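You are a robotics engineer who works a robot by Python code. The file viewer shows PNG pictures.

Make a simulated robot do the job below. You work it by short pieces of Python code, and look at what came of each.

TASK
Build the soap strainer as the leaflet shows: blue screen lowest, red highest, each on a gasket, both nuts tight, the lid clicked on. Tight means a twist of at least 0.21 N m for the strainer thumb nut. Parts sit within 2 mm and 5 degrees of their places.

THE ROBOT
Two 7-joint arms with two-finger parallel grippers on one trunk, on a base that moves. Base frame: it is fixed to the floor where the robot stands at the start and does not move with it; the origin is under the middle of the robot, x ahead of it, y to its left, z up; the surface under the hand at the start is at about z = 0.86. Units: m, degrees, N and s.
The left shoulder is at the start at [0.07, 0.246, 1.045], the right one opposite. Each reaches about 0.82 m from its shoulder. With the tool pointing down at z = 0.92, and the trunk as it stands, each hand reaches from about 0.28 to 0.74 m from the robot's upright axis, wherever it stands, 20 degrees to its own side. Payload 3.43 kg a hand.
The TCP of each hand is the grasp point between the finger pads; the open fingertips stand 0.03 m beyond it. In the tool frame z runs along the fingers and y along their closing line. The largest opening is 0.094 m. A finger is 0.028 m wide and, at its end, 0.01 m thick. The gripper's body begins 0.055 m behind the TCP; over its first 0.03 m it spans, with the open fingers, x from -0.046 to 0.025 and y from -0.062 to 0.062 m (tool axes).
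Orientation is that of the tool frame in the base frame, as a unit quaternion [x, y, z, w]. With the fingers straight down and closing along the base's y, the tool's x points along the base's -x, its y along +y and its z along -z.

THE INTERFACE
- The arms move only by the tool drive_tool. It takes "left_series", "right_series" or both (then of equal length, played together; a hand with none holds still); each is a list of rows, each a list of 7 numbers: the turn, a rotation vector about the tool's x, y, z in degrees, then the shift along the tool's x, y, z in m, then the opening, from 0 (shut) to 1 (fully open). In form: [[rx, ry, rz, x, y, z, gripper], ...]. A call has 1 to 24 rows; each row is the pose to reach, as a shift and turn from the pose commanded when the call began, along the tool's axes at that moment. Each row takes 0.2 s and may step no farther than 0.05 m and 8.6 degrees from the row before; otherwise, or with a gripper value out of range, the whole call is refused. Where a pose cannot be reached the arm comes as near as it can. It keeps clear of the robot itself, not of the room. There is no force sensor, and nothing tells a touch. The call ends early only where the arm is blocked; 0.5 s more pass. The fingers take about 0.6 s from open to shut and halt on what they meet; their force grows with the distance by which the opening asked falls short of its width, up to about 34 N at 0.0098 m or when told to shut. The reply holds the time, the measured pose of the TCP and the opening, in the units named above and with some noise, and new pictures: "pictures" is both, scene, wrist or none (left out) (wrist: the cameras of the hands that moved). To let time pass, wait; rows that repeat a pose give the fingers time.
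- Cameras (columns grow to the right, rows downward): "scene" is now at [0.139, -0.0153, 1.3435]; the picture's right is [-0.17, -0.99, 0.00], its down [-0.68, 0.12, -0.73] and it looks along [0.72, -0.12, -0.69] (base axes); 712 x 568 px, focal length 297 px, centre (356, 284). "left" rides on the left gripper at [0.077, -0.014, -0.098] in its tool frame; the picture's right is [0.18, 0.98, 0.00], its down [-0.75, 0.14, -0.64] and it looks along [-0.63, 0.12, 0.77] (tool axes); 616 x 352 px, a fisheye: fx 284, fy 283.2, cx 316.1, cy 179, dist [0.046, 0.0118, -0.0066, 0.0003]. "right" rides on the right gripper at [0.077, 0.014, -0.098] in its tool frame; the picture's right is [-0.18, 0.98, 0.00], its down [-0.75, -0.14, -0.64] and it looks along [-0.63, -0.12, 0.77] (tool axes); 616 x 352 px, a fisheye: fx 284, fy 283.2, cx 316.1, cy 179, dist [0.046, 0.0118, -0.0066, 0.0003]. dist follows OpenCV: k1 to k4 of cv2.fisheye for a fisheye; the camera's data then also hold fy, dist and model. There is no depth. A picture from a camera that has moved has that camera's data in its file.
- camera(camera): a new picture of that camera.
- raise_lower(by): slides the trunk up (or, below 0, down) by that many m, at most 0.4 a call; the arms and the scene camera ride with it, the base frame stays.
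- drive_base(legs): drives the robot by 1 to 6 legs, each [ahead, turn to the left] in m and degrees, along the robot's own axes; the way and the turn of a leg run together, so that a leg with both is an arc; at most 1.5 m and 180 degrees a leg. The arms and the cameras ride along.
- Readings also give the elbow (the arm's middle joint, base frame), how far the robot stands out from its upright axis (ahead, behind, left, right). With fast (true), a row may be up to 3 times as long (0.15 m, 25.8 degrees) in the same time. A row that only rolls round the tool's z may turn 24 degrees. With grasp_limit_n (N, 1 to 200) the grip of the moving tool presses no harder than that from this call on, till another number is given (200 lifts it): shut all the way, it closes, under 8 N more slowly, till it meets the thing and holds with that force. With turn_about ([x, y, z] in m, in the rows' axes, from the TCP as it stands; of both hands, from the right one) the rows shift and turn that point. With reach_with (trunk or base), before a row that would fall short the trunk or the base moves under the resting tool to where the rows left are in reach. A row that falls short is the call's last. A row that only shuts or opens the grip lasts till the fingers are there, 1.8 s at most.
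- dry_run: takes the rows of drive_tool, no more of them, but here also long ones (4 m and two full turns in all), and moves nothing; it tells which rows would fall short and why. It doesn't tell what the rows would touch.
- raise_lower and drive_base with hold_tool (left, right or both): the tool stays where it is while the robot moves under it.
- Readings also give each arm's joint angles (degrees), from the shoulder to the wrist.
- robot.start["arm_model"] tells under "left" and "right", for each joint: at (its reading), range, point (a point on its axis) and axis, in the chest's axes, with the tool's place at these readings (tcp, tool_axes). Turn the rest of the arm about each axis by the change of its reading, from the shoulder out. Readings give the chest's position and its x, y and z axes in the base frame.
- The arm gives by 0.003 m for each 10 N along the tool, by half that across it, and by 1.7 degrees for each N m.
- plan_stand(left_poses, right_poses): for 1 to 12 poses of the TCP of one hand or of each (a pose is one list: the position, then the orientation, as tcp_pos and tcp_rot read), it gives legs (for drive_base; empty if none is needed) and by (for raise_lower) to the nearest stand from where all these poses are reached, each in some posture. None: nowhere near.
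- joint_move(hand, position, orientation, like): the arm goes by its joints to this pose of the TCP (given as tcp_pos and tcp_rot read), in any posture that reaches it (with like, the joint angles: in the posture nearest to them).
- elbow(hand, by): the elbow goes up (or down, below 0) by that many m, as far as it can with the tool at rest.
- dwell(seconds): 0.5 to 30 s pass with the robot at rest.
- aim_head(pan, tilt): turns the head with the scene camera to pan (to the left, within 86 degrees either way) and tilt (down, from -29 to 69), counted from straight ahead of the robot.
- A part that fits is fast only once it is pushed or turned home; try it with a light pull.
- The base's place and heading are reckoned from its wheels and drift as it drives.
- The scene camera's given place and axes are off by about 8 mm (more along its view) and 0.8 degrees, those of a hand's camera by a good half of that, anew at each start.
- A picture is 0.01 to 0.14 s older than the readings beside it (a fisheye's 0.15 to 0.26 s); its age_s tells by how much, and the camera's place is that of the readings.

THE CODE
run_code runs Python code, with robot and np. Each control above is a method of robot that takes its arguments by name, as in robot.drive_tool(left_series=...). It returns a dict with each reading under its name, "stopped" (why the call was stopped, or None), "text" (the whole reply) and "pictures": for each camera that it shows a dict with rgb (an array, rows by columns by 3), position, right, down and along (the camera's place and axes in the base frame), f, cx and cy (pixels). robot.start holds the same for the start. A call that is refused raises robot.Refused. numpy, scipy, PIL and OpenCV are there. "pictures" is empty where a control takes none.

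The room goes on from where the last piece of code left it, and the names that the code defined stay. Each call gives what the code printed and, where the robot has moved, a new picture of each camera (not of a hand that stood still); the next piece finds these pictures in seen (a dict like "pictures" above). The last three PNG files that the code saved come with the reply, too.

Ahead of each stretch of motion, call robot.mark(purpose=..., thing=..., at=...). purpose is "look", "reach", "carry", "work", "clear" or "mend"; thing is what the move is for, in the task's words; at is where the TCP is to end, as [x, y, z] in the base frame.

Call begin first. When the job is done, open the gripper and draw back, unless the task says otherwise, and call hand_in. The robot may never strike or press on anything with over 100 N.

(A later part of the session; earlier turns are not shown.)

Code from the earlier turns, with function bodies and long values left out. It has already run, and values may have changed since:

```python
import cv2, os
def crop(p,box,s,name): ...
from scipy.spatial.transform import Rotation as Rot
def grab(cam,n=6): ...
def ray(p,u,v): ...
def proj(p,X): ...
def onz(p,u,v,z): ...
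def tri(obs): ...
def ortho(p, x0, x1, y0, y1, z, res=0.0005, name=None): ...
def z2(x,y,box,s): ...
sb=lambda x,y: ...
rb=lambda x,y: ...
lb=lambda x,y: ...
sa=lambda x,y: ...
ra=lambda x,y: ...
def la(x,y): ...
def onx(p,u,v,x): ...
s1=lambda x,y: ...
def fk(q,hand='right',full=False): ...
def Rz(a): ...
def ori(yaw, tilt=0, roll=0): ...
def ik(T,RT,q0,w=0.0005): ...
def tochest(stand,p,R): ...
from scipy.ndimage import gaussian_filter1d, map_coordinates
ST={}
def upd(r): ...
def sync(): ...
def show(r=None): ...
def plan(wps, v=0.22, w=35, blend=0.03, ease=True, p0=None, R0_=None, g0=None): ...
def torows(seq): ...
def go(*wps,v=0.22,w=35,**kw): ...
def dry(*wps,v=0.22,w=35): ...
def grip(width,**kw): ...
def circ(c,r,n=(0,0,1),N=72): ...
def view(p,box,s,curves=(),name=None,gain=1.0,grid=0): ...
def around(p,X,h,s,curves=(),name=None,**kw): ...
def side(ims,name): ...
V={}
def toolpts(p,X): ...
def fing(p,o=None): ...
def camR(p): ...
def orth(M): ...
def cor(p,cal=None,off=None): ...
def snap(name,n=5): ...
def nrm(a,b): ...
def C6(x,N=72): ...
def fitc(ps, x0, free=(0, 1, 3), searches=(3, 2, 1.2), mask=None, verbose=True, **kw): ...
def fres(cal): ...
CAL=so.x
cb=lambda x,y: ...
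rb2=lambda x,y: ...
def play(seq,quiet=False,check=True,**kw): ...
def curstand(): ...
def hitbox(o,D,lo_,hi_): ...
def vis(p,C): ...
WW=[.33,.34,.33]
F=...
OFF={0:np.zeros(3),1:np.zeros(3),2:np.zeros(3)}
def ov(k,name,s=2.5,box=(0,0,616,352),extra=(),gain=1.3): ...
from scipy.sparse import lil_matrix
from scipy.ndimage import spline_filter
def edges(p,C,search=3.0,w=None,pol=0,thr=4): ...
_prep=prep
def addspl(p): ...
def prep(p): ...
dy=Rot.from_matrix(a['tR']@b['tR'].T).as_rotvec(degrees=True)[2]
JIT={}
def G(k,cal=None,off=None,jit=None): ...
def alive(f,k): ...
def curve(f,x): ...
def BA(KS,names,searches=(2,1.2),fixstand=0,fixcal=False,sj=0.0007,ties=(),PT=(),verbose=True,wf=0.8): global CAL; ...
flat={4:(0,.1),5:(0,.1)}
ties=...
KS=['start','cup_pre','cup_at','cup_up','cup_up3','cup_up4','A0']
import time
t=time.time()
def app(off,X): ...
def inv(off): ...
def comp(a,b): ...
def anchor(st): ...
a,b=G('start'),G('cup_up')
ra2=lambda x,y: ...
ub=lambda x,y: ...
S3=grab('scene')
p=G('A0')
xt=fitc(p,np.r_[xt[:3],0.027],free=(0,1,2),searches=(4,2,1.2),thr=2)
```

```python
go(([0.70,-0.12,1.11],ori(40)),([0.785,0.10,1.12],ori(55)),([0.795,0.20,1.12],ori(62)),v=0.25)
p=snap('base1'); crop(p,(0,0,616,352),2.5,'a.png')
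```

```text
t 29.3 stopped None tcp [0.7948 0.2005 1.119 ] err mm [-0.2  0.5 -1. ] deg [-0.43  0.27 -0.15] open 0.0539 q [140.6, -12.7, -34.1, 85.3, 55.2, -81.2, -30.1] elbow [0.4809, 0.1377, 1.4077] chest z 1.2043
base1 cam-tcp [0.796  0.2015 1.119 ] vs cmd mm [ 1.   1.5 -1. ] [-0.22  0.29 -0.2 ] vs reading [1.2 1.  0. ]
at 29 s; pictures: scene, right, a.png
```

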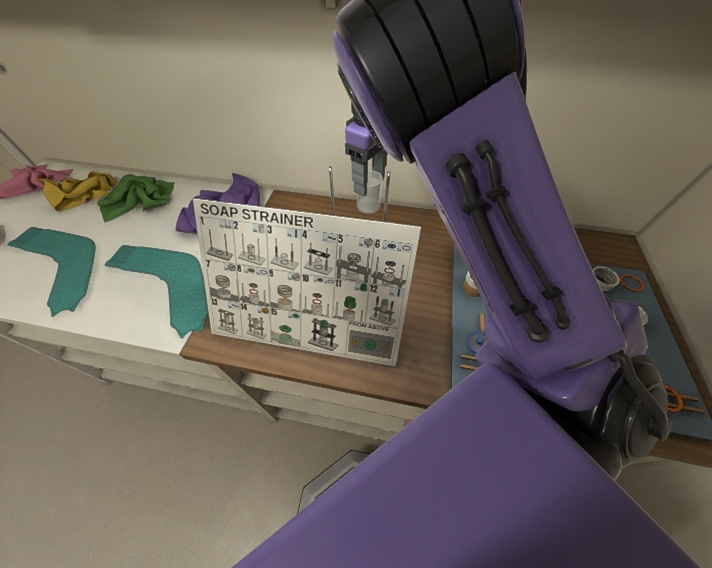

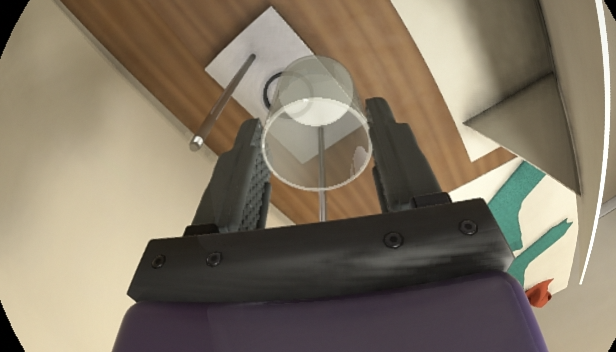

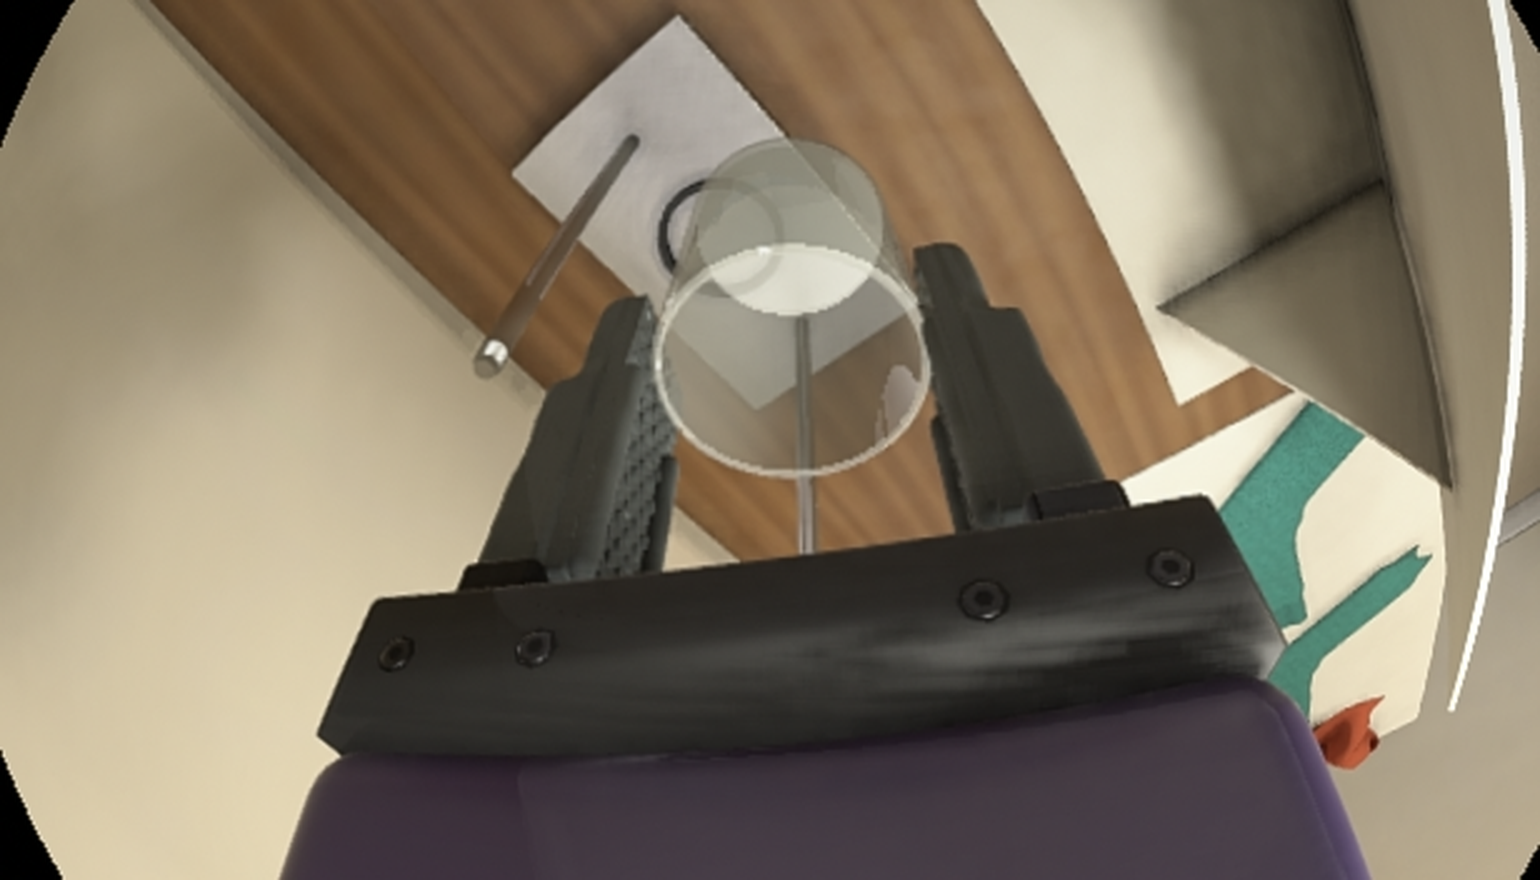

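```python
c_=G('base1'); bb=lambda x,y:(c_,)+z2(x,y,(0,0),2.5)
for n,o in {'rodRb':[ra2(190,876),ub(1335,549),bb(634,140)],'rodRt':[ra2(427,1190),ub(1452,760),bb(488,364)],'ring':[ra2(290,862),ub(1384,550),bb(719,237)],'FR':[ra2(177,793),ub(1347,487),bb(679,15)],'BR':[ra2(107,971),bb(512,175)],'BL':[ra2(372,914),ub(1405,596),bb(757,408)]}.items(): print(n,tri(o))
view(c_,(170,0,390,230),5,[],'a.png',gain=1.2);
view(c_,(180,105,230,160),18,[],'b.png',gain=1.2);
```

```text
rodRb (array([0.8649, 0.1678, 0.87  ]), [array([0. , 0.8]), array([-0.3, -0.4]), array([ 1.2, -0.3])])
rodRt (array([0.866 , 0.1679, 1.0719]), [array([-0.6,  0.5]), array([0.1, 0.7]), array([ 3.2, -1.2])])
ring (array([0.8653, 0.2355, 0.8715]), [array([-0.5, -0.1]), array([-0.5,  1.4]), array([ 2.7, -0.8])])
FR (array([0.8071, 0.1373, 0.865 ]), [array([-1. , -0.4]), array([0.2, 1.4]), array([ 1.8, -0.3])])
BR (array([0.927 , 0.1372, 0.8665]), [array([-0.3,  0.7]), array([ 1.5, -0.5])])
BL (array([0.9243, 0.3334, 0.8707]), [array([-0.1, -0. ]), array([-0.4,  0.6]), array([ 1.2, -0.4])])
at 29 s; pictures: a.png, b.png
```

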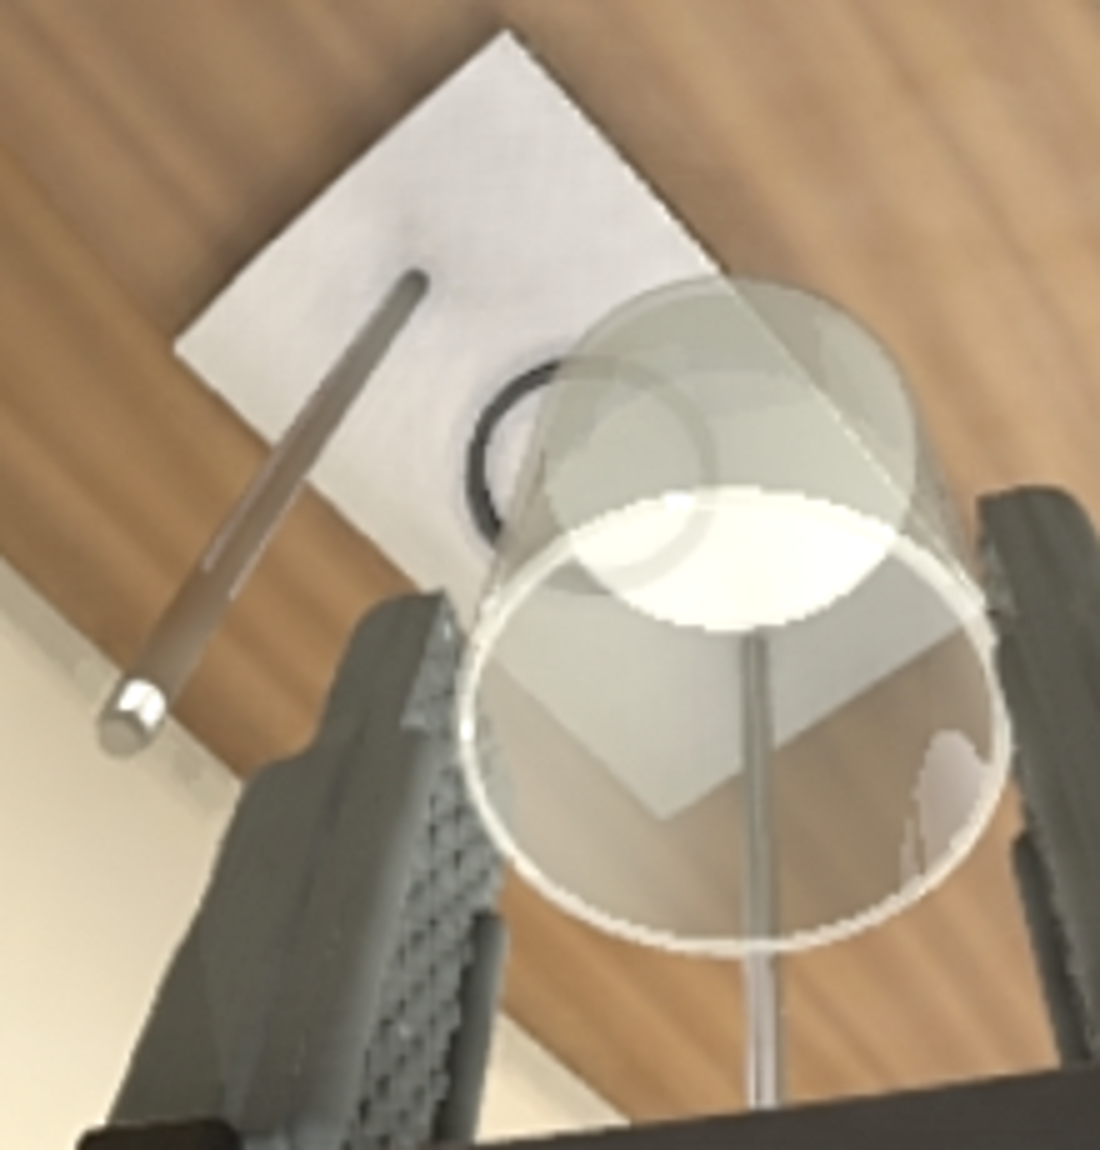

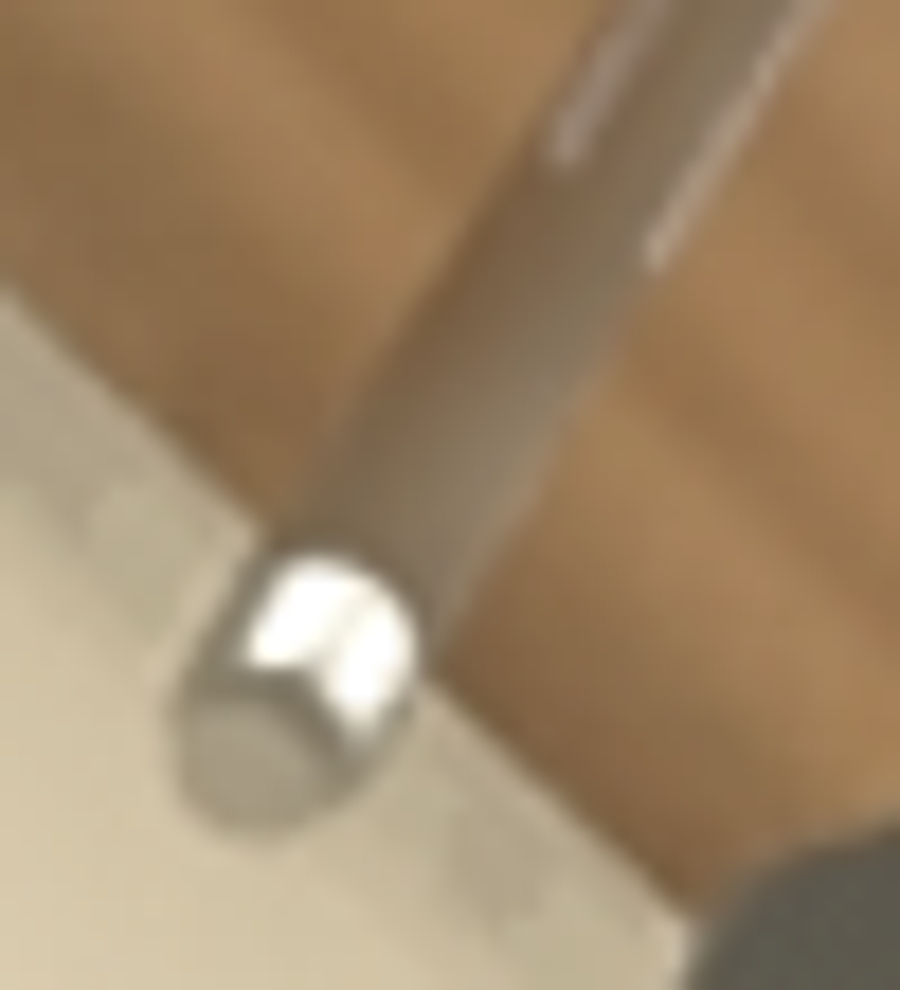

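```python
from scipy.optimize._numdiff import approx_derivative
def curve(f,x,p=None): return f['fn'](x,p) if 'fn' in f else C6(x,48)
def par(n): return F[n].get('link',n)
def BA(KS,names,searches=(2,1.2),fixstand=None,fixcal=False,sj=0.0007,ties=None,verbose=True,wf=0.8,fixed=(),show=None):
    global CAL
    ties=TIES if ties is None else ties
    fixstand=ST['stand'] if fixstand is None else fixstand
    stands=sorted({V[k].get('stand',0) for k in KS}-{fixstand}); pars=list(dict.fromkeys(par(n) for n in names))
    for s in searches:
        obs=[]
        for k in KS:
            p=G(k)
            for n in names:
                f=F[n]
                if not alive(f,k): continue
                C=curve(f,np.array(F[par(n)]['x']),p); m=vis(p,C)
                if 'mask' in f: m&=f['mask'](p,C)
                m&=((C-p['position'])@p['along'])>0.01
                if 'occ' in V[k]:
                    uv=np.clip(proj(p,C).round().astype(int),0,[615,351]); m&=~V[k]['occ'][uv[:,1],uv[:,0]]
                if m.sum()<12: continue
                e,nn,ok=edges(p,C,min(s,f.get('smax',9)),w=f['w'],pol=f['pol'],thr=f.get('thr',5)); ok&=m
                if ok.sum()>=12:
                    L=np.median(np.linalg.norm(np.diff(proj(p,C),axis=0),axis=1))
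                    obs.append((k,n,e[ok],nn[ok],ok,min(1,np.sqrt(L/3))*f.get('wt',1)))
        ix={};x0=[];sc=[]
        def add(key,v,s_): ix[key]=slice(len(x0),len(x0)+len(v)); x0.extend(v); sc.extend(s_)
        add('cal',CAL,[1e-3]*3+[.2]*3)
        for st in stands: add(('o',st),OFF[st],[1e-3,1e-3,.2])
        for k in KS: add(('j',k),JIT.get(k,np.zeros(6)),[1e-3]*3+[.2]*3)
        for n in pars: add(('f',n),F[n]['x'],F[n].get('sc',[1e-3]*4+[2,2]))
        x0=np.array(x0,float);sc=np.array(sc); cal0=CAL.copy()
        def cam(x,k):
            st=V[k].get('stand',0); return G(k,x[ix['cal']],x[ix[('o',st)]] if st in stands else OFF[st],x[ix[('j',k)]])
        def res(d,W=None,keep=False):
            x=x0+d*sc; cams={k:cam(x,k) for k in KS}; cv={n:curve(F[n],x[ix[('f',par(n))]]) for n in names if not F[n].get('sil')}; R=[];dep=[]
            for i,(k,n,e,nn,ok,wt) in enumerate(obs):
                C=cv[n] if n in cv else curve(F[n],x[ix[('f',par(n))]],cams[k])
                r_=np.sum((proj(cams[k],C[ok])-e)*nn,1)
                R.append(r_ if W is None else r_*W[i]); dep.append(['cal',('o',V[k].get('stand',0)),('j',k),('f',par(n))])
            if W is None: return R
            R.append((x[ix['cal']]-cal0)/sc[ix['cal']]*1e3 if fixcal else np.r_[fres(x[ix['cal']])/wf,x[ix['cal']]/([.003]*3+[.35]*3)]); dep.append(['cal'])
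            for k in KS: R.append(x[ix[('j',k)]]/(np.array([sj]*3+[.04]*3)*V[k].get('loose',1))); dep.append([('j',k)])
            for st in stands: R.append(d[ix[('o',st)]]/20); dep.append([('o',st)])
            for n in pars:
                f=F[n]; xx=x[ix[('f',n)]]; R.append(np.r_[d[ix[('f',n)]]*(1e3 if n in fixed else 0.1),[(xx[i]-m)/s_ for i,(m,s_) in f.get('pri',{}).items()]]); dep.append([('f',n)])
            for n1,i1,n2,i2,dv,s_ in ties:
                if n1 in pars and n2 in pars: R.append([(x[ix[('f',n1)]][i1]-x[ix[('f',n2)]][i2]-dv)/s_]); dep.append([('f',n1),('f',n2)])
            if keep: return R,dep
            return np.concatenate(R)
        d=np.zeros(len(x0))
        for it in range(3):
            r0=res(d); cs=max(0.3,s/3) if it==0 else 0.3 if s<2.1 else 0.6
            W=[o[5]/0.8/np.sqrt(1+(r_/cs)**2) for o,r_ in zip(obs,r0)]
            R,dep=res(d,W,True); S=np.zeros((sum(len(r_) for r_ in R),len(d)),dtype=np.int8);i=0
            for r_,dp in zip(R,dep):
                for key in dp:
                    if key in ix: S[i:i+len(r_),ix[key]]=1
                i+=len(r_)
            from scipy.sparse import csc_matrix
            J=approx_derivative(lambda z:res(z,W),d,method='2-point',abs_step=1e-3,sparsity=csc_matrix(S))
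            H=(J.T@J).toarray(); d=d-np.linalg.solve(H,J.T@np.concatenate(R))
        x=x0+d*sc; CAL=x[ix['cal']]
        for st in stands: OFF[st]=x[ix[('o',st)]]
        for k in KS: JIT[k]=x[ix[('j',k)]]
        for n in pars: F[n]['x']=x[ix[('f',n)]]
    sd=np.sqrt(np.diag(np.linalg.inv(H)))*sc; r0=res(d); ST['obs']=[(o[0],o[1],len(r_),float(np.median(np.abs(r_)))) for o,r_ in zip(obs,r0)]
    if verbose:
        print('CAL',CAL,'sd',sd[ix['cal']],'med',np.median(np.abs(np.concatenate(r0))).round(3)); print({s_:OFF[s_] for s_ in stands})
        for k in KS[-verbose if verbose>1 else 0:]: print(' ',k,'jit mm',(JIT[k][:3]*1000).round(1),JIT[k][3:].round(2),'reading-cam',((V[k]['rp']-V[k]['tp'])*1000).round(1),'cmd-cam',((V[k].get('cp',V[k]['tp'])-V[k]['tp'])*1000).round(1),'n',sum(c for k2,n2,c,m in ST['obs'] if k2==k))
        for n in (pars if show is None else show): print(' ',n,F[n]['x'],'sd mm',(sd[ix[('f',n)]][:3]*1000).round(1),[(k,n2,round(m,2)) for k,n2,c,m in ST['obs'] if par(n2)==n and m>0.45])
def rect(a,b,n=20,t=0.06):
    s=np.linspace(-1+2*t,1-2*t,n)
    return np.r_[np.c_[np.full(n,a),s*b],np.c_[-s*a,np.full(n,b)],np.c_[np.full(n,-a),-s*b],np.c_[s*a,np.full(n,-b)]]
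def bpt(x,L): return np.asarray(L,float)@Rz(x[3]).T+x[:3]
def rodxy(x,s): return bpt(x,[0,s*x[6],0])
def cyl(c,r,z0,z1,p,n=24,ax=(0,0,1)):
    ax=np.array(ax,float); v=p['position']-c; v=v-ax*(v@ax); D=np.linalg.norm(v); v/=D; u=np.cross(ax,v); k=min(r/D,0.99)
    zs=np.linspace(z0,z1,n)[:,None]*ax
    return np.r_[c+r*(k*v+np.sqrt(1-k*k)*u)+zs,c+r*(k*v-np.sqrt(1-k*k)*u)+zs[::-1]]
def ends(n,m):
    k=np.ones(n*m,bool); k[::n]=False; k[n-1::n]=False; return k
# x: cx,cy,ztop,yaw,halfW,halfL,d,rodR,H
F['base']=dict(x=[0.866,0.2355,0.870,0,0.06,0.1,0.0675,0.004,0.204],sc=[1e-3]*3+[.3]+[1e-3]*5,yawi=3,fn=lambda x,p:bpt(x,np.c_[rect(x[4],x[5]),np.zeros(80)]),w=[-.3,0,.9],pol=-1,mask=lambda p,C:ends(20,4),pri={7:(0.004,0.0003)})
for nm,s in(('rodR',-1),('rodL',1)):
    F[nm]=dict(link='base',sil=True,fn=lambda x,p,s=s:cyl(rodxy(x,s),x[7],0.005,x[8]-0.012,p,40),w=None,pol=0,mask=lambda p,C:ends(40,2),smax=2,wt=0.6)
    F[nm+'t']=dict(link='base',fn=lambda x,p,s=s:circ(rodxy(x,s)+[0,0,x[8]],0.003,N=24),w=WW,pol=0,smax=1.5)
F['seat']=dict(x=[0.866,0.2355,0.872,0.032,0,0],w=WW,pol=1,pri=dict(flat))
TIES=ties+[('seat',0,'base',0,0,.0002),('seat',1,'base',1,0,.0002)]
def anchor(st):
    iv=inv(OFF[st])
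    for s in OFF: OFF[s]=comp(iv,OFF[s])
    for k in JIT: JIT[k]=np.r_[Rz(iv[2])@JIT[k][:3],Rz(iv[2])@JIT[k][3:]]
    for f in F.values():
        if 'x' not in f: continue
        x=np.array(f['x'],float); x[:3]=app(iv,x[:3])
        if f.get('yawi'): x[f['yawi']]+=iv[2]
        elif 'fn' not in f or f.get('tilt'): x[4:6]=(Rz(iv[2])@np.r_[x[4:6],0])[:2]
        f['x']=x
    return iv
def ov(k,name=None,s=2.5,box=(0,0,616,352),extra=(),gain=1.3,names=None):
    p=G(k); cs=[]
    for n in (F if names is None else names):
        if names is None and not alive(F[n],k): continue
        C=curve(F[n],np.array(F[par(n)]['x']),p); C=C[vis(p,C)&(((C-p['position'])@p['along'])>0.01)]
        if len(C)>1: cs.append(C)
    return view(p,box,s,cs+list(extra),name,gain=gain)
F['lid']['x']=np.array([0.772,-0.158,0.872,0.024,0,0])
KS+=['base1']
TR=['red','hop','g1','g2','g3','ring1','yel','blue','nut1','gh','fun']
BA(KS,TR+['base','seat','rodR','rodL'],searches=(4,3,2,1.5,1.2))
ov('base1','a.png',5,(170,0,390,230));ov('cup_up','b.png',9,(490,180,616,320));
```

```text
CAL [-0.0014 -0.0006 -0.0012 -0.118  -0.5616  0.0646] sd [0.0004 0.0003 0.0005 0.0744 0.0967 0.0994] med 0.118
{0: array([-0.0022, -0.0199, -1.6506]), 1: array([-0.0016, -0.02  , -1.7347])}
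  start jit mm [ 0.5  0.8 -0.3] [ 0.01  0.   -0.01] reading-cam [ 1.5 -0.3 -1.3] cmd-cam [0. 0. 0.] n 699
  cup_pre jit mm [ 0.8 -0.3 -0.7] [-0.03 -0.02  0.01] reading-cam [-0.3 -0.6  0.1] cmd-cam [0. 0. 0.] n 330
  cup_at jit mm [-1.  -0.4  0. ] [0.   0.01 0.  ] reading-cam [ 0.3 -1.6  0.1] cmd-cam [-2.1 -0.8  1.2] n 144
  cup_up jit mm [-0.3 -0.1 -0.3] [ 0. -0. -0.] reading-cam [-0.4 -1.  -0. ] cmd-cam [11.8 26.6 11.5] n 558
  cup_up3 jit mm [0.3 0.2 1.2] [ 0.02  0.   -0.01] reading-cam [ 0.9 -1.1 -0.3] cmd-cam [ 0.6 -0.7  1.6] n 411
  cup_up4 jit mm [-0.3 -0.2  0. ] [-0.    0.01  0.01] reading-cam [ 0.8 -1.  -0.3] cmd-cam [ 0.4 -1.1  2.1] n 386
  A0 jit mm [ 0.4 -0.3 -0.1] [-0.01  0.   -0.01] reading-cam [ 1.4 -1.7  1.6] cmd-cam [13.5 18.9  1.2] n 379
  base1 jit mm [-0.4  0.3  0.1] [ 0.  0. -0.] reading-cam [-1.2 -1.  -0. ] cmd-cam [-1.  -1.5  1. ] n 226
  red [ 0.6084 -0.3395  0.8704  0.0258 -0.0092  0.0008] sd mm [0.8 0.7 1.1] []
  hop [ 0.5696 -0.2603  0.9169  0.0213  0.0122 -0.0059] sd mm [0.7 0.7 0.9] []
  g1 [ 0.7902 -0.2987  0.8702  0.0264 -0.0102  0.0052] sd mm [1.3 0.8 1.3] []
  g2 [ 0.7934 -0.467   0.8702  0.0264 -0.0264  0.0157] sd mm [1.5 1.  1.3] [('cup_pre', 'g2', 0.49)]
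  g3 [ 0.5036 -0.4193  0.8806  0.0263  4.9524  2.7651] sd mm [0.9 0.9 2.1] []
  ring1 [ 0.6807 -0.4107  0.8957  0.0297  0.0063 -0.0037] sd mm [1.  0.8 1.1] []
  yel [  0.6308  -0.1756   0.8771   0.0258  -1.6719 -16.3366] sd mm [0.8 0.9 1.1] []
  blue [ 0.5707 -0.0731  0.8763  0.0258  0.8619 13.2369] sd mm [0.7 1.3 1.4] []
  nut1 [ 0.5731 -0.1309  0.8821  0.0043  0.0002  0.    ] sd mm [0.8 1.3 1.6] []
  gh [ 0.7007 -0.2718  0.8745  0.0252  0.0041  0.0014] sd mm [0.9 0.7 1.1] []
  fun [ 0.7225 -0.0765  0.9184  0.03   -0.0079 -0.0059] sd mm [1.1 1.4 1.3] []
  base [ 0.8694  0.236   0.8654 -0.319   0.0608  0.101   0.069   0.0039  0.2037] sd mm [1.  1.  1.3] [('start', 'rodL', 0.72)]
  seat [ 0.8694  0.236   0.8703  0.0343 -0.0059 -0.0072] sd mm [1.  1.  1.4] [('cup_up', 'seat', 0.45)]
at 29 s; pictures: a.png, b.png
```

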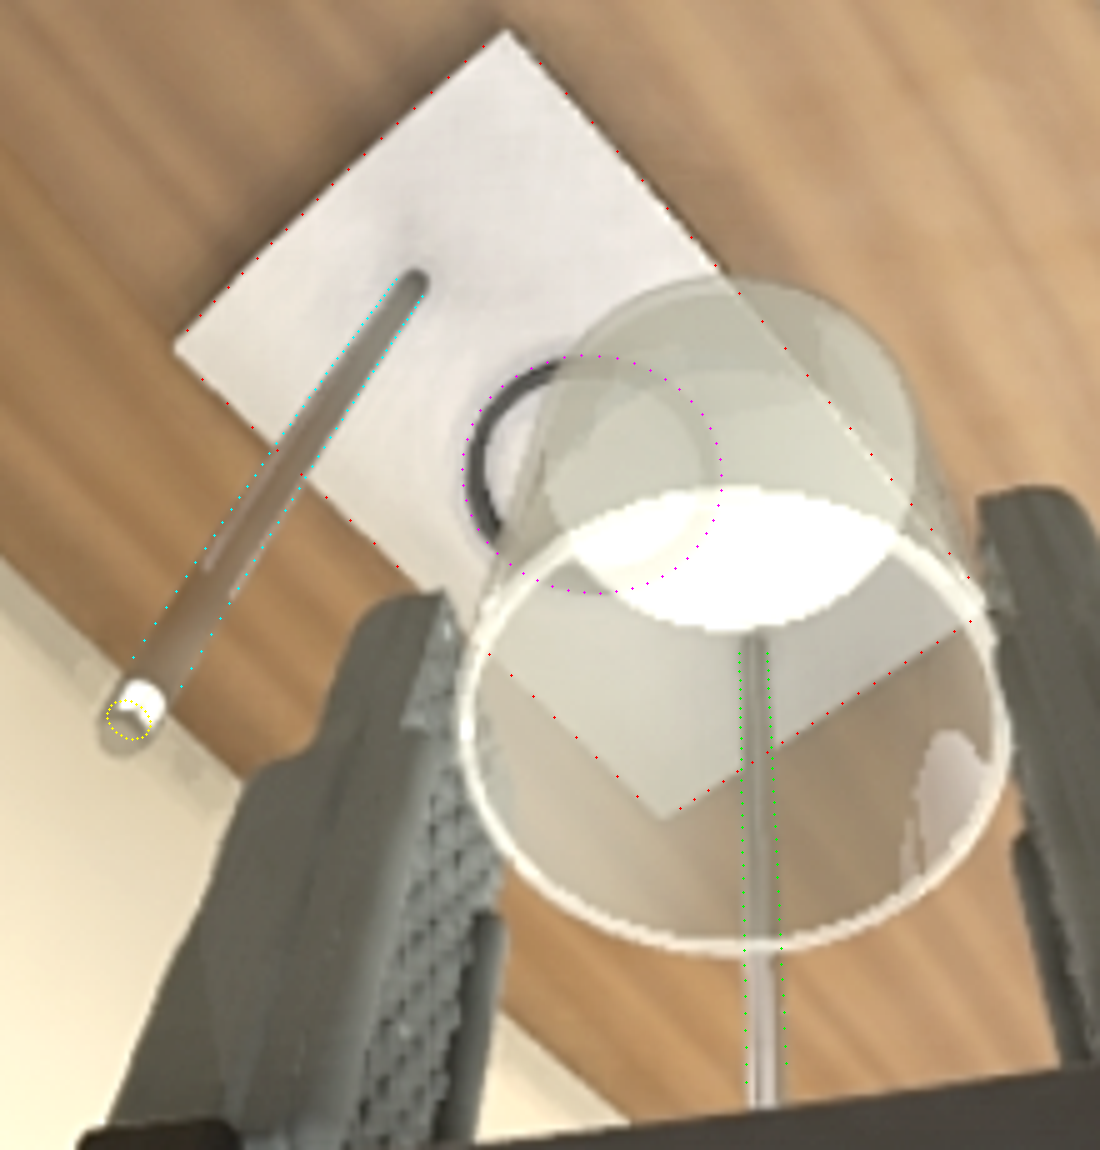

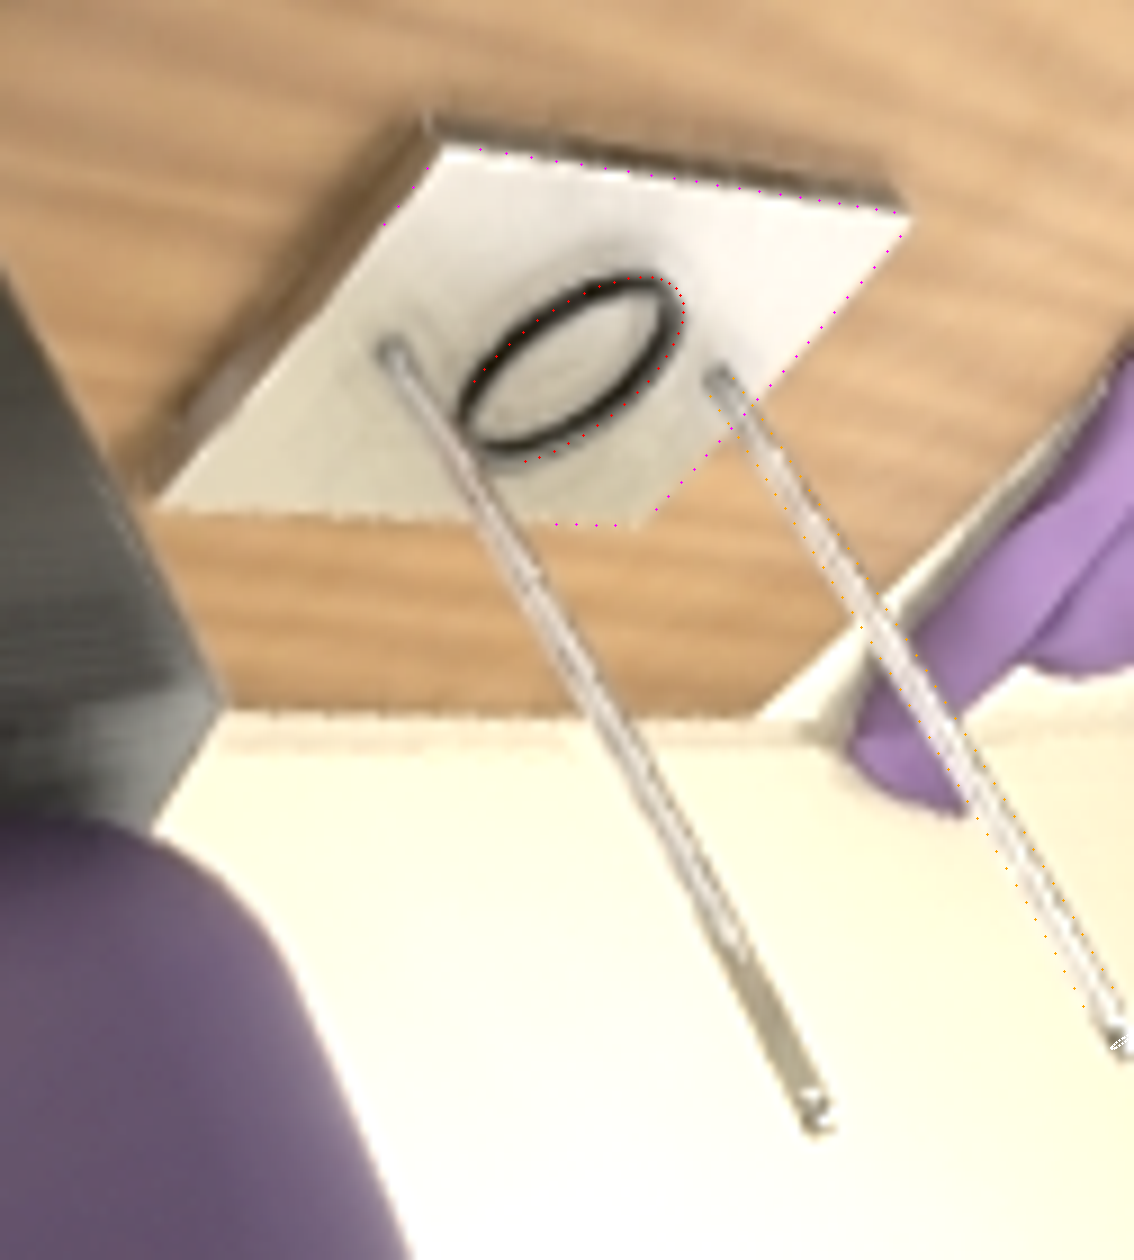

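```python
go(([0.835,0.232,1.10],ori(68)),([0.868,0.235,1.06],ori(70)),([0.868,0.235,1.035],None),v=0.12)
p=snap('base2')
def cupocc(k):
    p=G(k); pts=np.r_[circ(p['tp']+p['tR']@[0,0,0.0125],0.029),circ(p['tp']+p['tR']@[0,0,0.083],0.029)]
    m=np.zeros((352,616),np.uint8); cv2.fillConvexPoly(m,cv2.convexHull(proj(p,pts).round().astype(np.int32)),1); return m>0
KS+=['base2']
F['base']['x'][8]=0.2065
BA(KS,TR+['base','seat','rodR','rodL'],searches=(3,2,1.5,1.2),verbose=2,show=['base','seat'])
ov('base2','a.png',4,(130,0,500,260));
```

```text
t 31.3 stopped None tcp [0.8696 0.2349 1.0338] err mm [ 1.6 -0.1 -1.2] deg [-0.16  0.03 -0.27] open 0.0539 q [120.7, -1.6, -31.0, 61.0, 52.0, -79.2, -32.6] elbow [0.5615, 0.1423, 1.3294] chest z 1.2043
base2 cam-tcp [0.8682 0.2354 1.0328] vs cmd mm [ 0.2  0.4 -2.2] [ 0.04 -0.06 -0.21] vs reading [-1.4  0.5 -1. ]
CAL [-0.0015 -0.0008 -0.0013 -0.1686 -0.5299  0.028 ] sd [0.0004 0.0003 0.0005 0.07   0.0904 0.0909] med 0.111
{0: array([-0.0022, -0.0199, -1.6457]), 1: array([-0.0016, -0.02  , -1.7289])}
  base1 jit mm [-0.9  0.2 -0. ] [0.   0.01 0.  ] reading-cam [-1.2 -1.  -0. ] cmd-cam [-1.  -1.5  1. ] n 228
  base2 jit mm [0.5 0.  0. ] [-0. -0. -0.] reading-cam [ 1.4 -0.5  1. ] cmd-cam [-0.2 -0.4  2.2] n 81
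  base [ 0.8683  0.2356  0.8662 -0.1356  0.0606  0.1007  0.0687  0.0039  0.2054] sd mm [0.7 0.7 1.2] [('start', 'rodL', 0.74)]
  seat [ 0.8683  0.2356  0.871   0.0341 -0.0063 -0.0077] sd mm [0.7 0.7 1.3] [('start', 'seat', 0.48), ('cup_up', 'seat', 0.49), ('base2', 'seat', 0.72)]
at 31 s; pictures: scene, right, a.png
```

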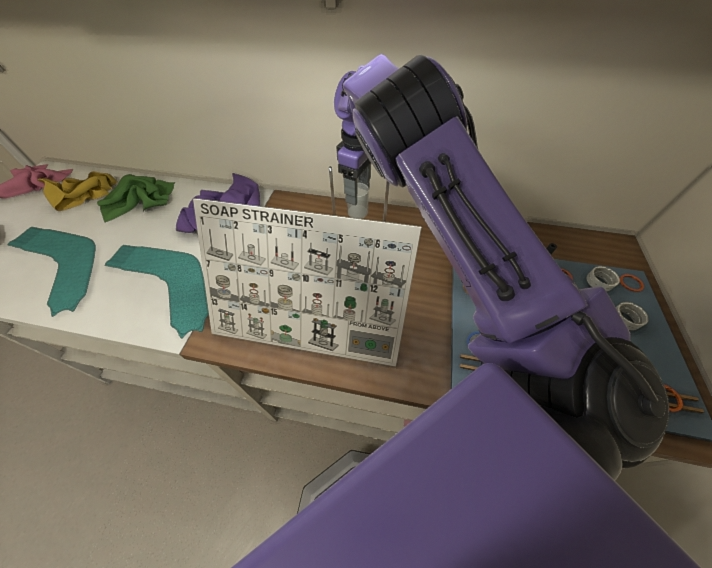

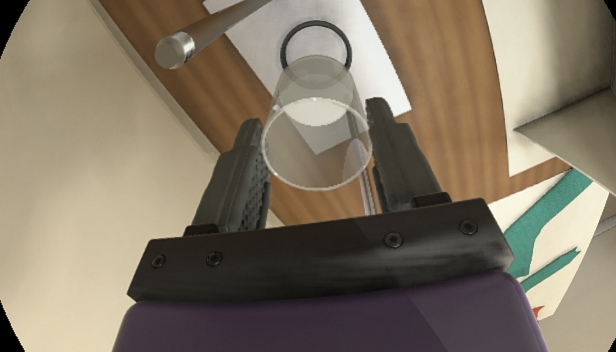

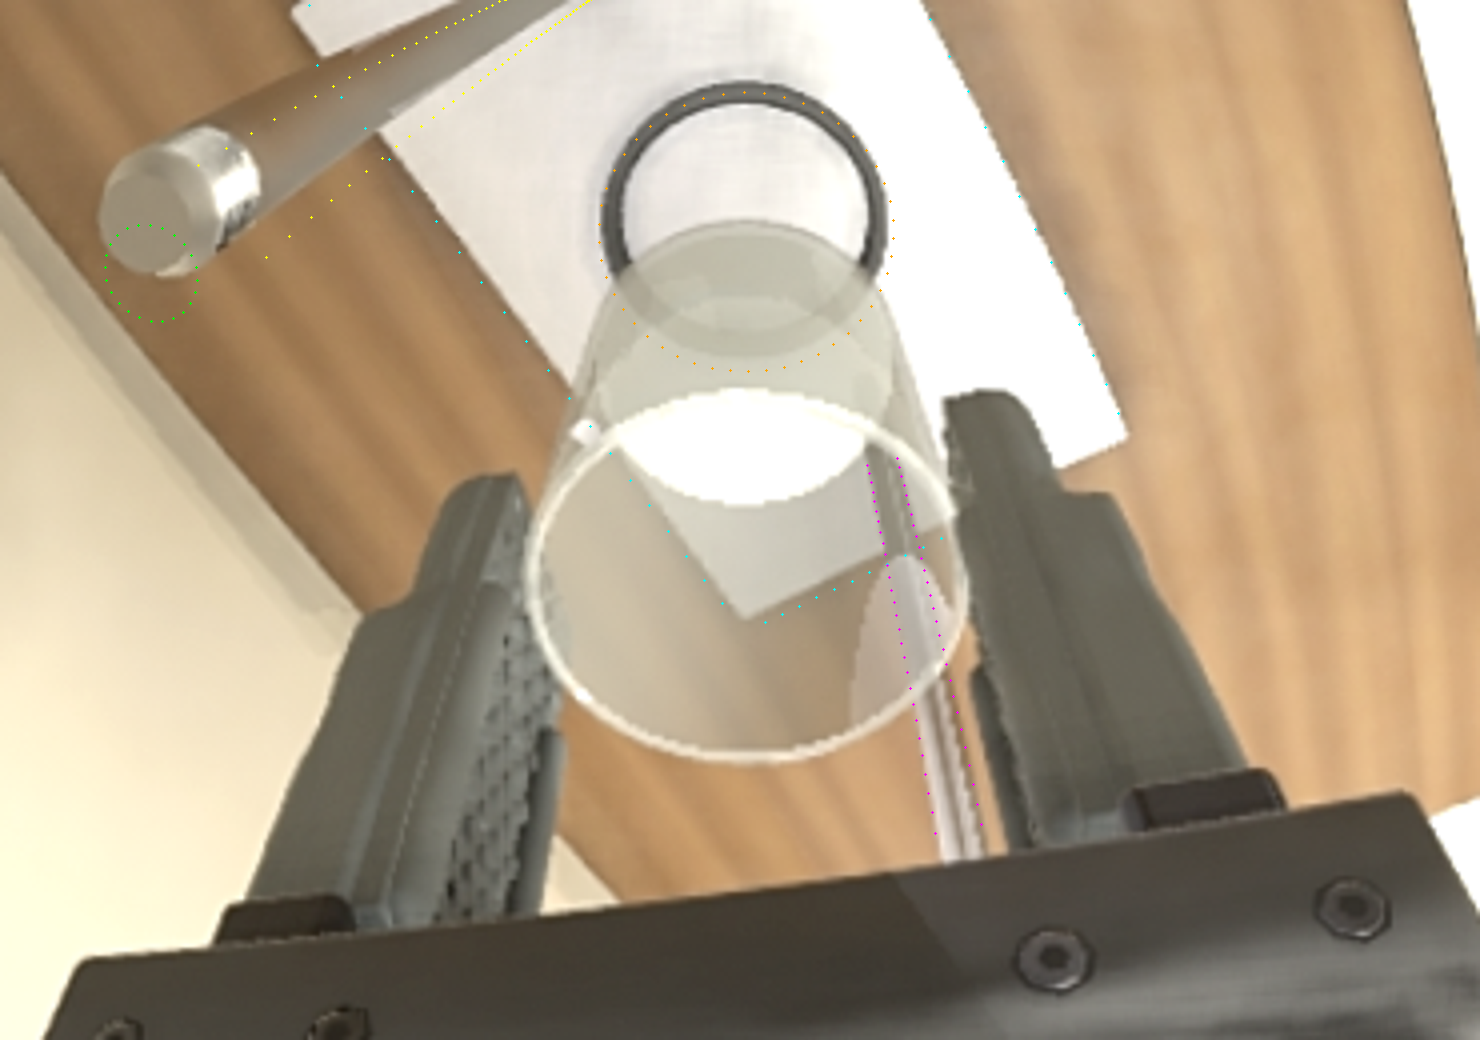

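```python
def align(k,names,searches=(6,4,2),sj=0.01):
    BA([k],names,searches=searches,fixcal=True,sj=sj,fixed=[par(n) for n in names],verbose=False,fixstand=V[k]['stand']); print('align',k,(JIT[k][:3]*1000).round(1),[(n,c,round(m,2)) for _,n,c,m in ST['obs']])
F['seati']=dict(x=[0.868,0.2355,0.870,0.029,0,0],w=WW,pol=-1,pri=dict(flat),only=['base1','base2'])
TIES+=[('seati',0,'base',0,0,.0003),('seati',1,'base',1,0,.0003)]
JIT['base2']=np.array([0.001,0.003,0,0,0,0])
align('base2',['base','seat'])
BA(KS,TR+['base','seat','seati','rodR','rodL'],searches=(2,2,1.5,1.2),show=['base','seat','seati','red','g1','fun'])
ov('base2','a.png',4,(130,0,500,260));ov('base1','b.png',5,(170,0,390,230));
```

```text
align base2 [0.9 1.6 5. ] [('base', 35, 0.12), ('seat', 49, 0.18)]
CAL [-0.0017 -0.0007 -0.0014 -0.1596 -0.4512  0.0669] sd [0.0003 0.0003 0.0005 0.0662 0.0878 0.0904] med 0.119
{0: array([-0.0023, -0.02  , -1.6452]), 1: array([-0.0016, -0.0201, -1.7334])}
  start jit mm [ 0.7  0.7 -0.3] [ 0.   -0.   -0.01] reading-cam [ 1.5 -0.3 -1.3] cmd-cam [0. 0. 0.] n 695
  cup_pre jit mm [ 0.8 -0.3 -0.7] [-0.03 -0.02  0.02] reading-cam [-0.3 -0.6  0.1] cmd-cam [0. 0. 0.] n 328
  cup_at jit mm [-1.2 -0.4 -0.1] [0.   0.01 0.  ] reading-cam [ 0.3 -1.6  0.1] cmd-cam [-2.1 -0.8  1.2] n 143
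  cup_up jit mm [-0.3 -0.  -0.4] [ 0. -0. -0.] reading-cam [-0.4 -1.  -0. ] cmd-cam [11.8 26.6 11.5] n 549
  cup_up3 jit mm [0.3 0.2 1.2] [ 0.03 -0.   -0.01] reading-cam [ 0.9 -1.1 -0.3] cmd-cam [ 0.6 -0.7  1.6] n 398
  cup_up4 jit mm [-0.3 -0.2  0.1] [-0.    0.01  0.01] reading-cam [ 0.8 -1.  -0.3] cmd-cam [ 0.4 -1.1  2.1] n 386
  A0 jit mm [ 0.3 -0.3 -0. ] [-0.01  0.   -0.01] reading-cam [ 1.4 -1.7  1.6] cmd-cam [13.5 18.9  1.2] n 379
  base1 jit mm [-1.1 -0.8 -0.9] [-0.01  0.02 -0.  ] reading-cam [-1.2 -1.  -0. ] cmd-cam [-1.  -1.5  1. ] n 264
  base2 jit mm [0.8 1.  1.1] [ 0.01 -0.    0.  ] reading-cam [ 1.4 -0.5  1. ] cmd-cam [-0.2 -0.4  2.2] n 198
  base [ 0.8674  0.2338  0.8662 -0.2709  0.06    0.1002  0.0683  0.0039  0.2052] sd mm [0.7 0.7 1.2] [('start', 'rodL', 0.61)]
  seat [ 0.8675  0.2338  0.8713  0.0336 -0.0089 -0.0084] sd mm [0.7 0.7 1.3] [('start', 'seat', 0.55)]
  seati [0.8674 0.2337 0.8688 0.0283 0.0026 0.0032] sd mm [0.7 0.7 1.7] []
  red [ 0.608  -0.3395  0.8703  0.0258 -0.0081  0.0004] sd mm [0.8 0.7 1.1] []
  g1 [ 0.7896 -0.2987  0.8701  0.0263 -0.0091  0.0051] sd mm [1.3 0.7 1.3] []
  fun [ 0.7219 -0.0769  0.9185  0.03   -0.0063 -0.0053] sd mm [1.1 1.4 1.3] []
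at 31 s; pictures: a.png, b.png
```

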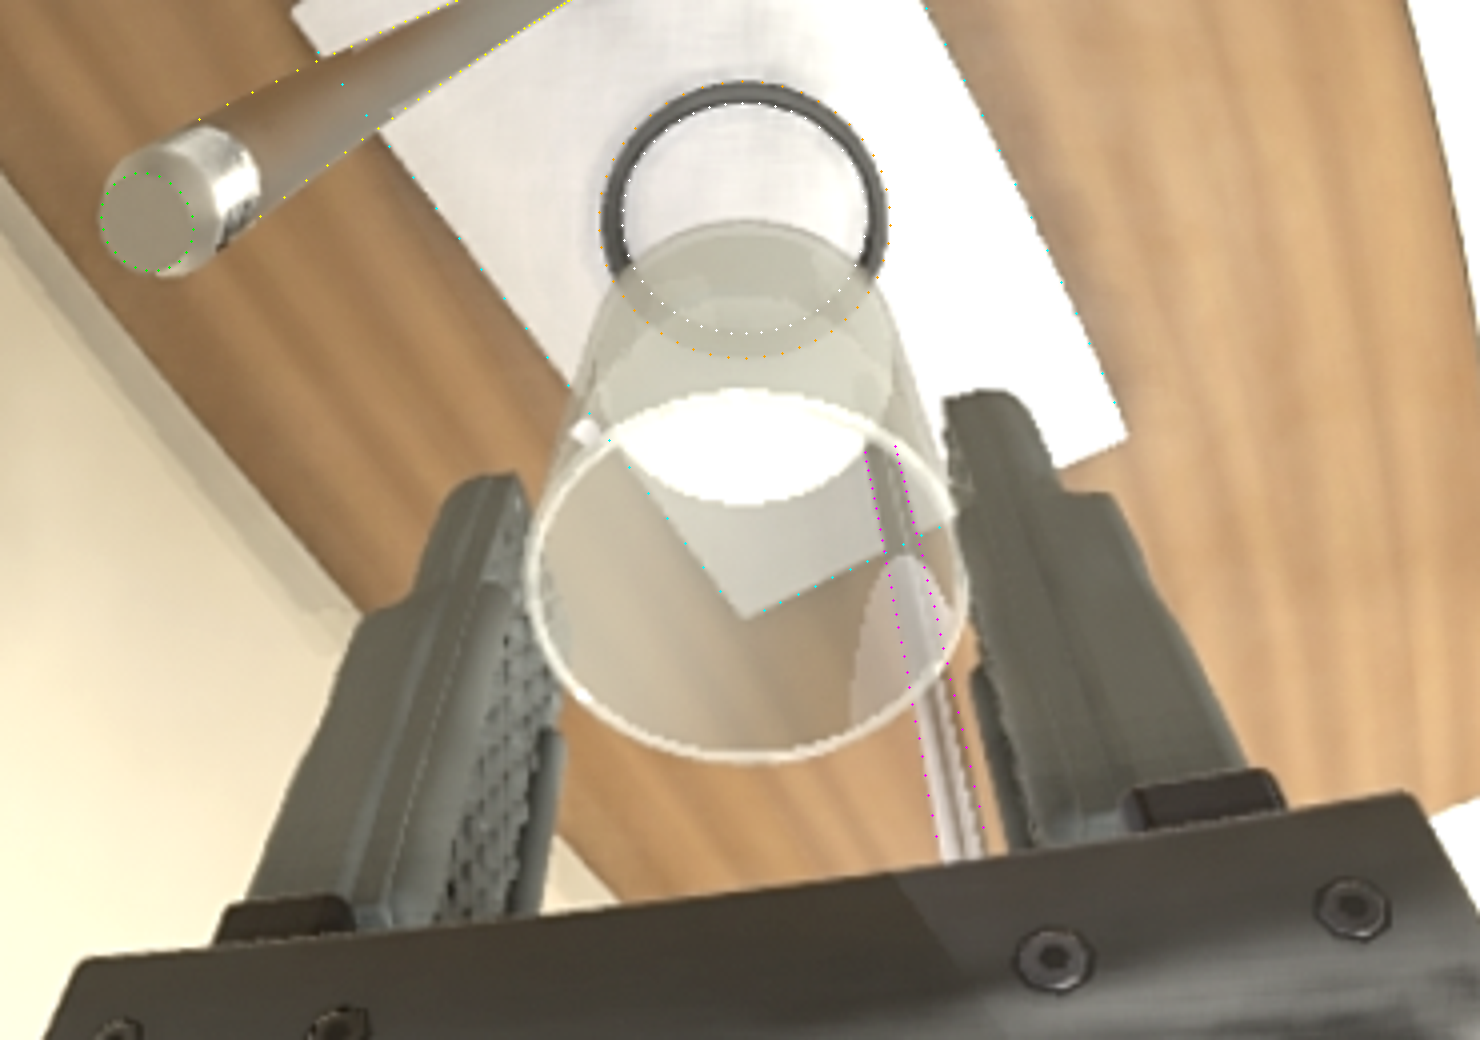

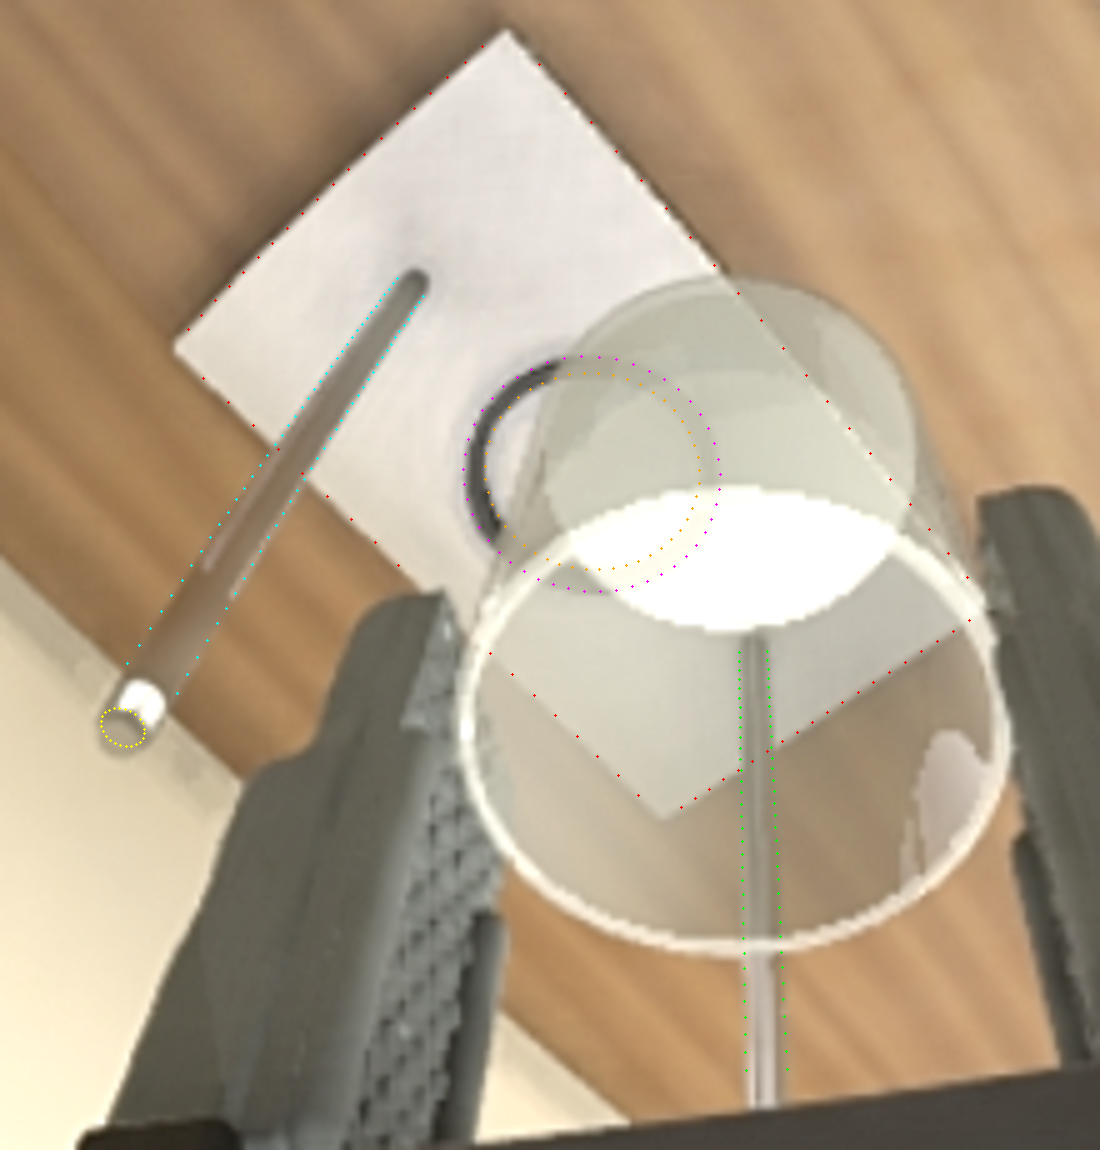

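```python
p=G('base2')
def intool(p,X): return (np.asarray(X)-p['tp'])@p['tR']
xt=fitc(p,np.r_[p['tp']+[0,0,-0.0125],0.0262],free=(0,1,2),searches=(3,2,1.2),w=WW,pol=-1,thr=2,mask=vis); print('top',intool(p,xt[:3]))
near=lambda p,C:(C-C.mean(0))@p['tR'][:,0]>0.003
xb=fitc(p,np.r_[p['tp']+[0,0,-0.083],0.0262],free=(0,1,2),searches=(3,2,1.2),w=WW,pol=1,thr=2,mask=near); print('bottom',intool(p,xb[:3]))
view(p,(250,10,390,200),6,[C6(xt),C6(xb)],'a.png')
print('tcp',p['tp'],'cmd',ST['cp'])
tg=np.r_[F['base']['x'][:2],0.965]-(p['tp']-ST['cp'])*[1,1,0]
go((tg,),v=0.08)
p=snap('base3'); KS+=['base3']; align('base3',['base','seat','rodL'],searches=(4,2),sj=0.002)
p=G('base3'); print(p['tp'],F['base']['x'][:3])
ov('base3','b.png',7,(230,20,410,200),names=['base','seat','seati','rodL'],gain=1);
```

```text
[0.8679 0.2346 1.0238 0.0262 0.     0.    ] n 63 med 0.18 inl 0.87
top [0.002  0.0004 0.0101]
[0.8681 0.2344 0.9573 0.0262 0.     0.    ] n 28 med 0.07 inl 0.93
bottom [0.0023 0.0002 0.0766]
tcp [0.869  0.2364 1.0339] cmd [0.868 0.235 1.035]
t 33.1 stopped None tcp [0.8659 0.2338 0.9635] err mm [-0.6  1.4 -1.5] deg [-0.16  0.03 -0.27] open 0.0539 q [114.0, -1.4, -30.4, 61.7, 52.2, -70.8, -37.1] elbow [0.5721, 0.1469, 1.2994] chest z 1.2055
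base3 cam-tcp [0.864 0.234 0.963] vs cmd mm [-2.4  1.5 -2. ] [-0.06 -0.07 -0.11] vs reading [-1.9  0.2 -0.5]
align base3 [ 1.9  0.  -1.6] [('base', 34, 0.25), ('seat', 49, 0.47), ('rodL', 19, 0.36)]
[0.866  0.234  0.9614] [0.8674 0.2338 0.8662]
at 33 s; pictures: scene, right, a.png, b.png
```

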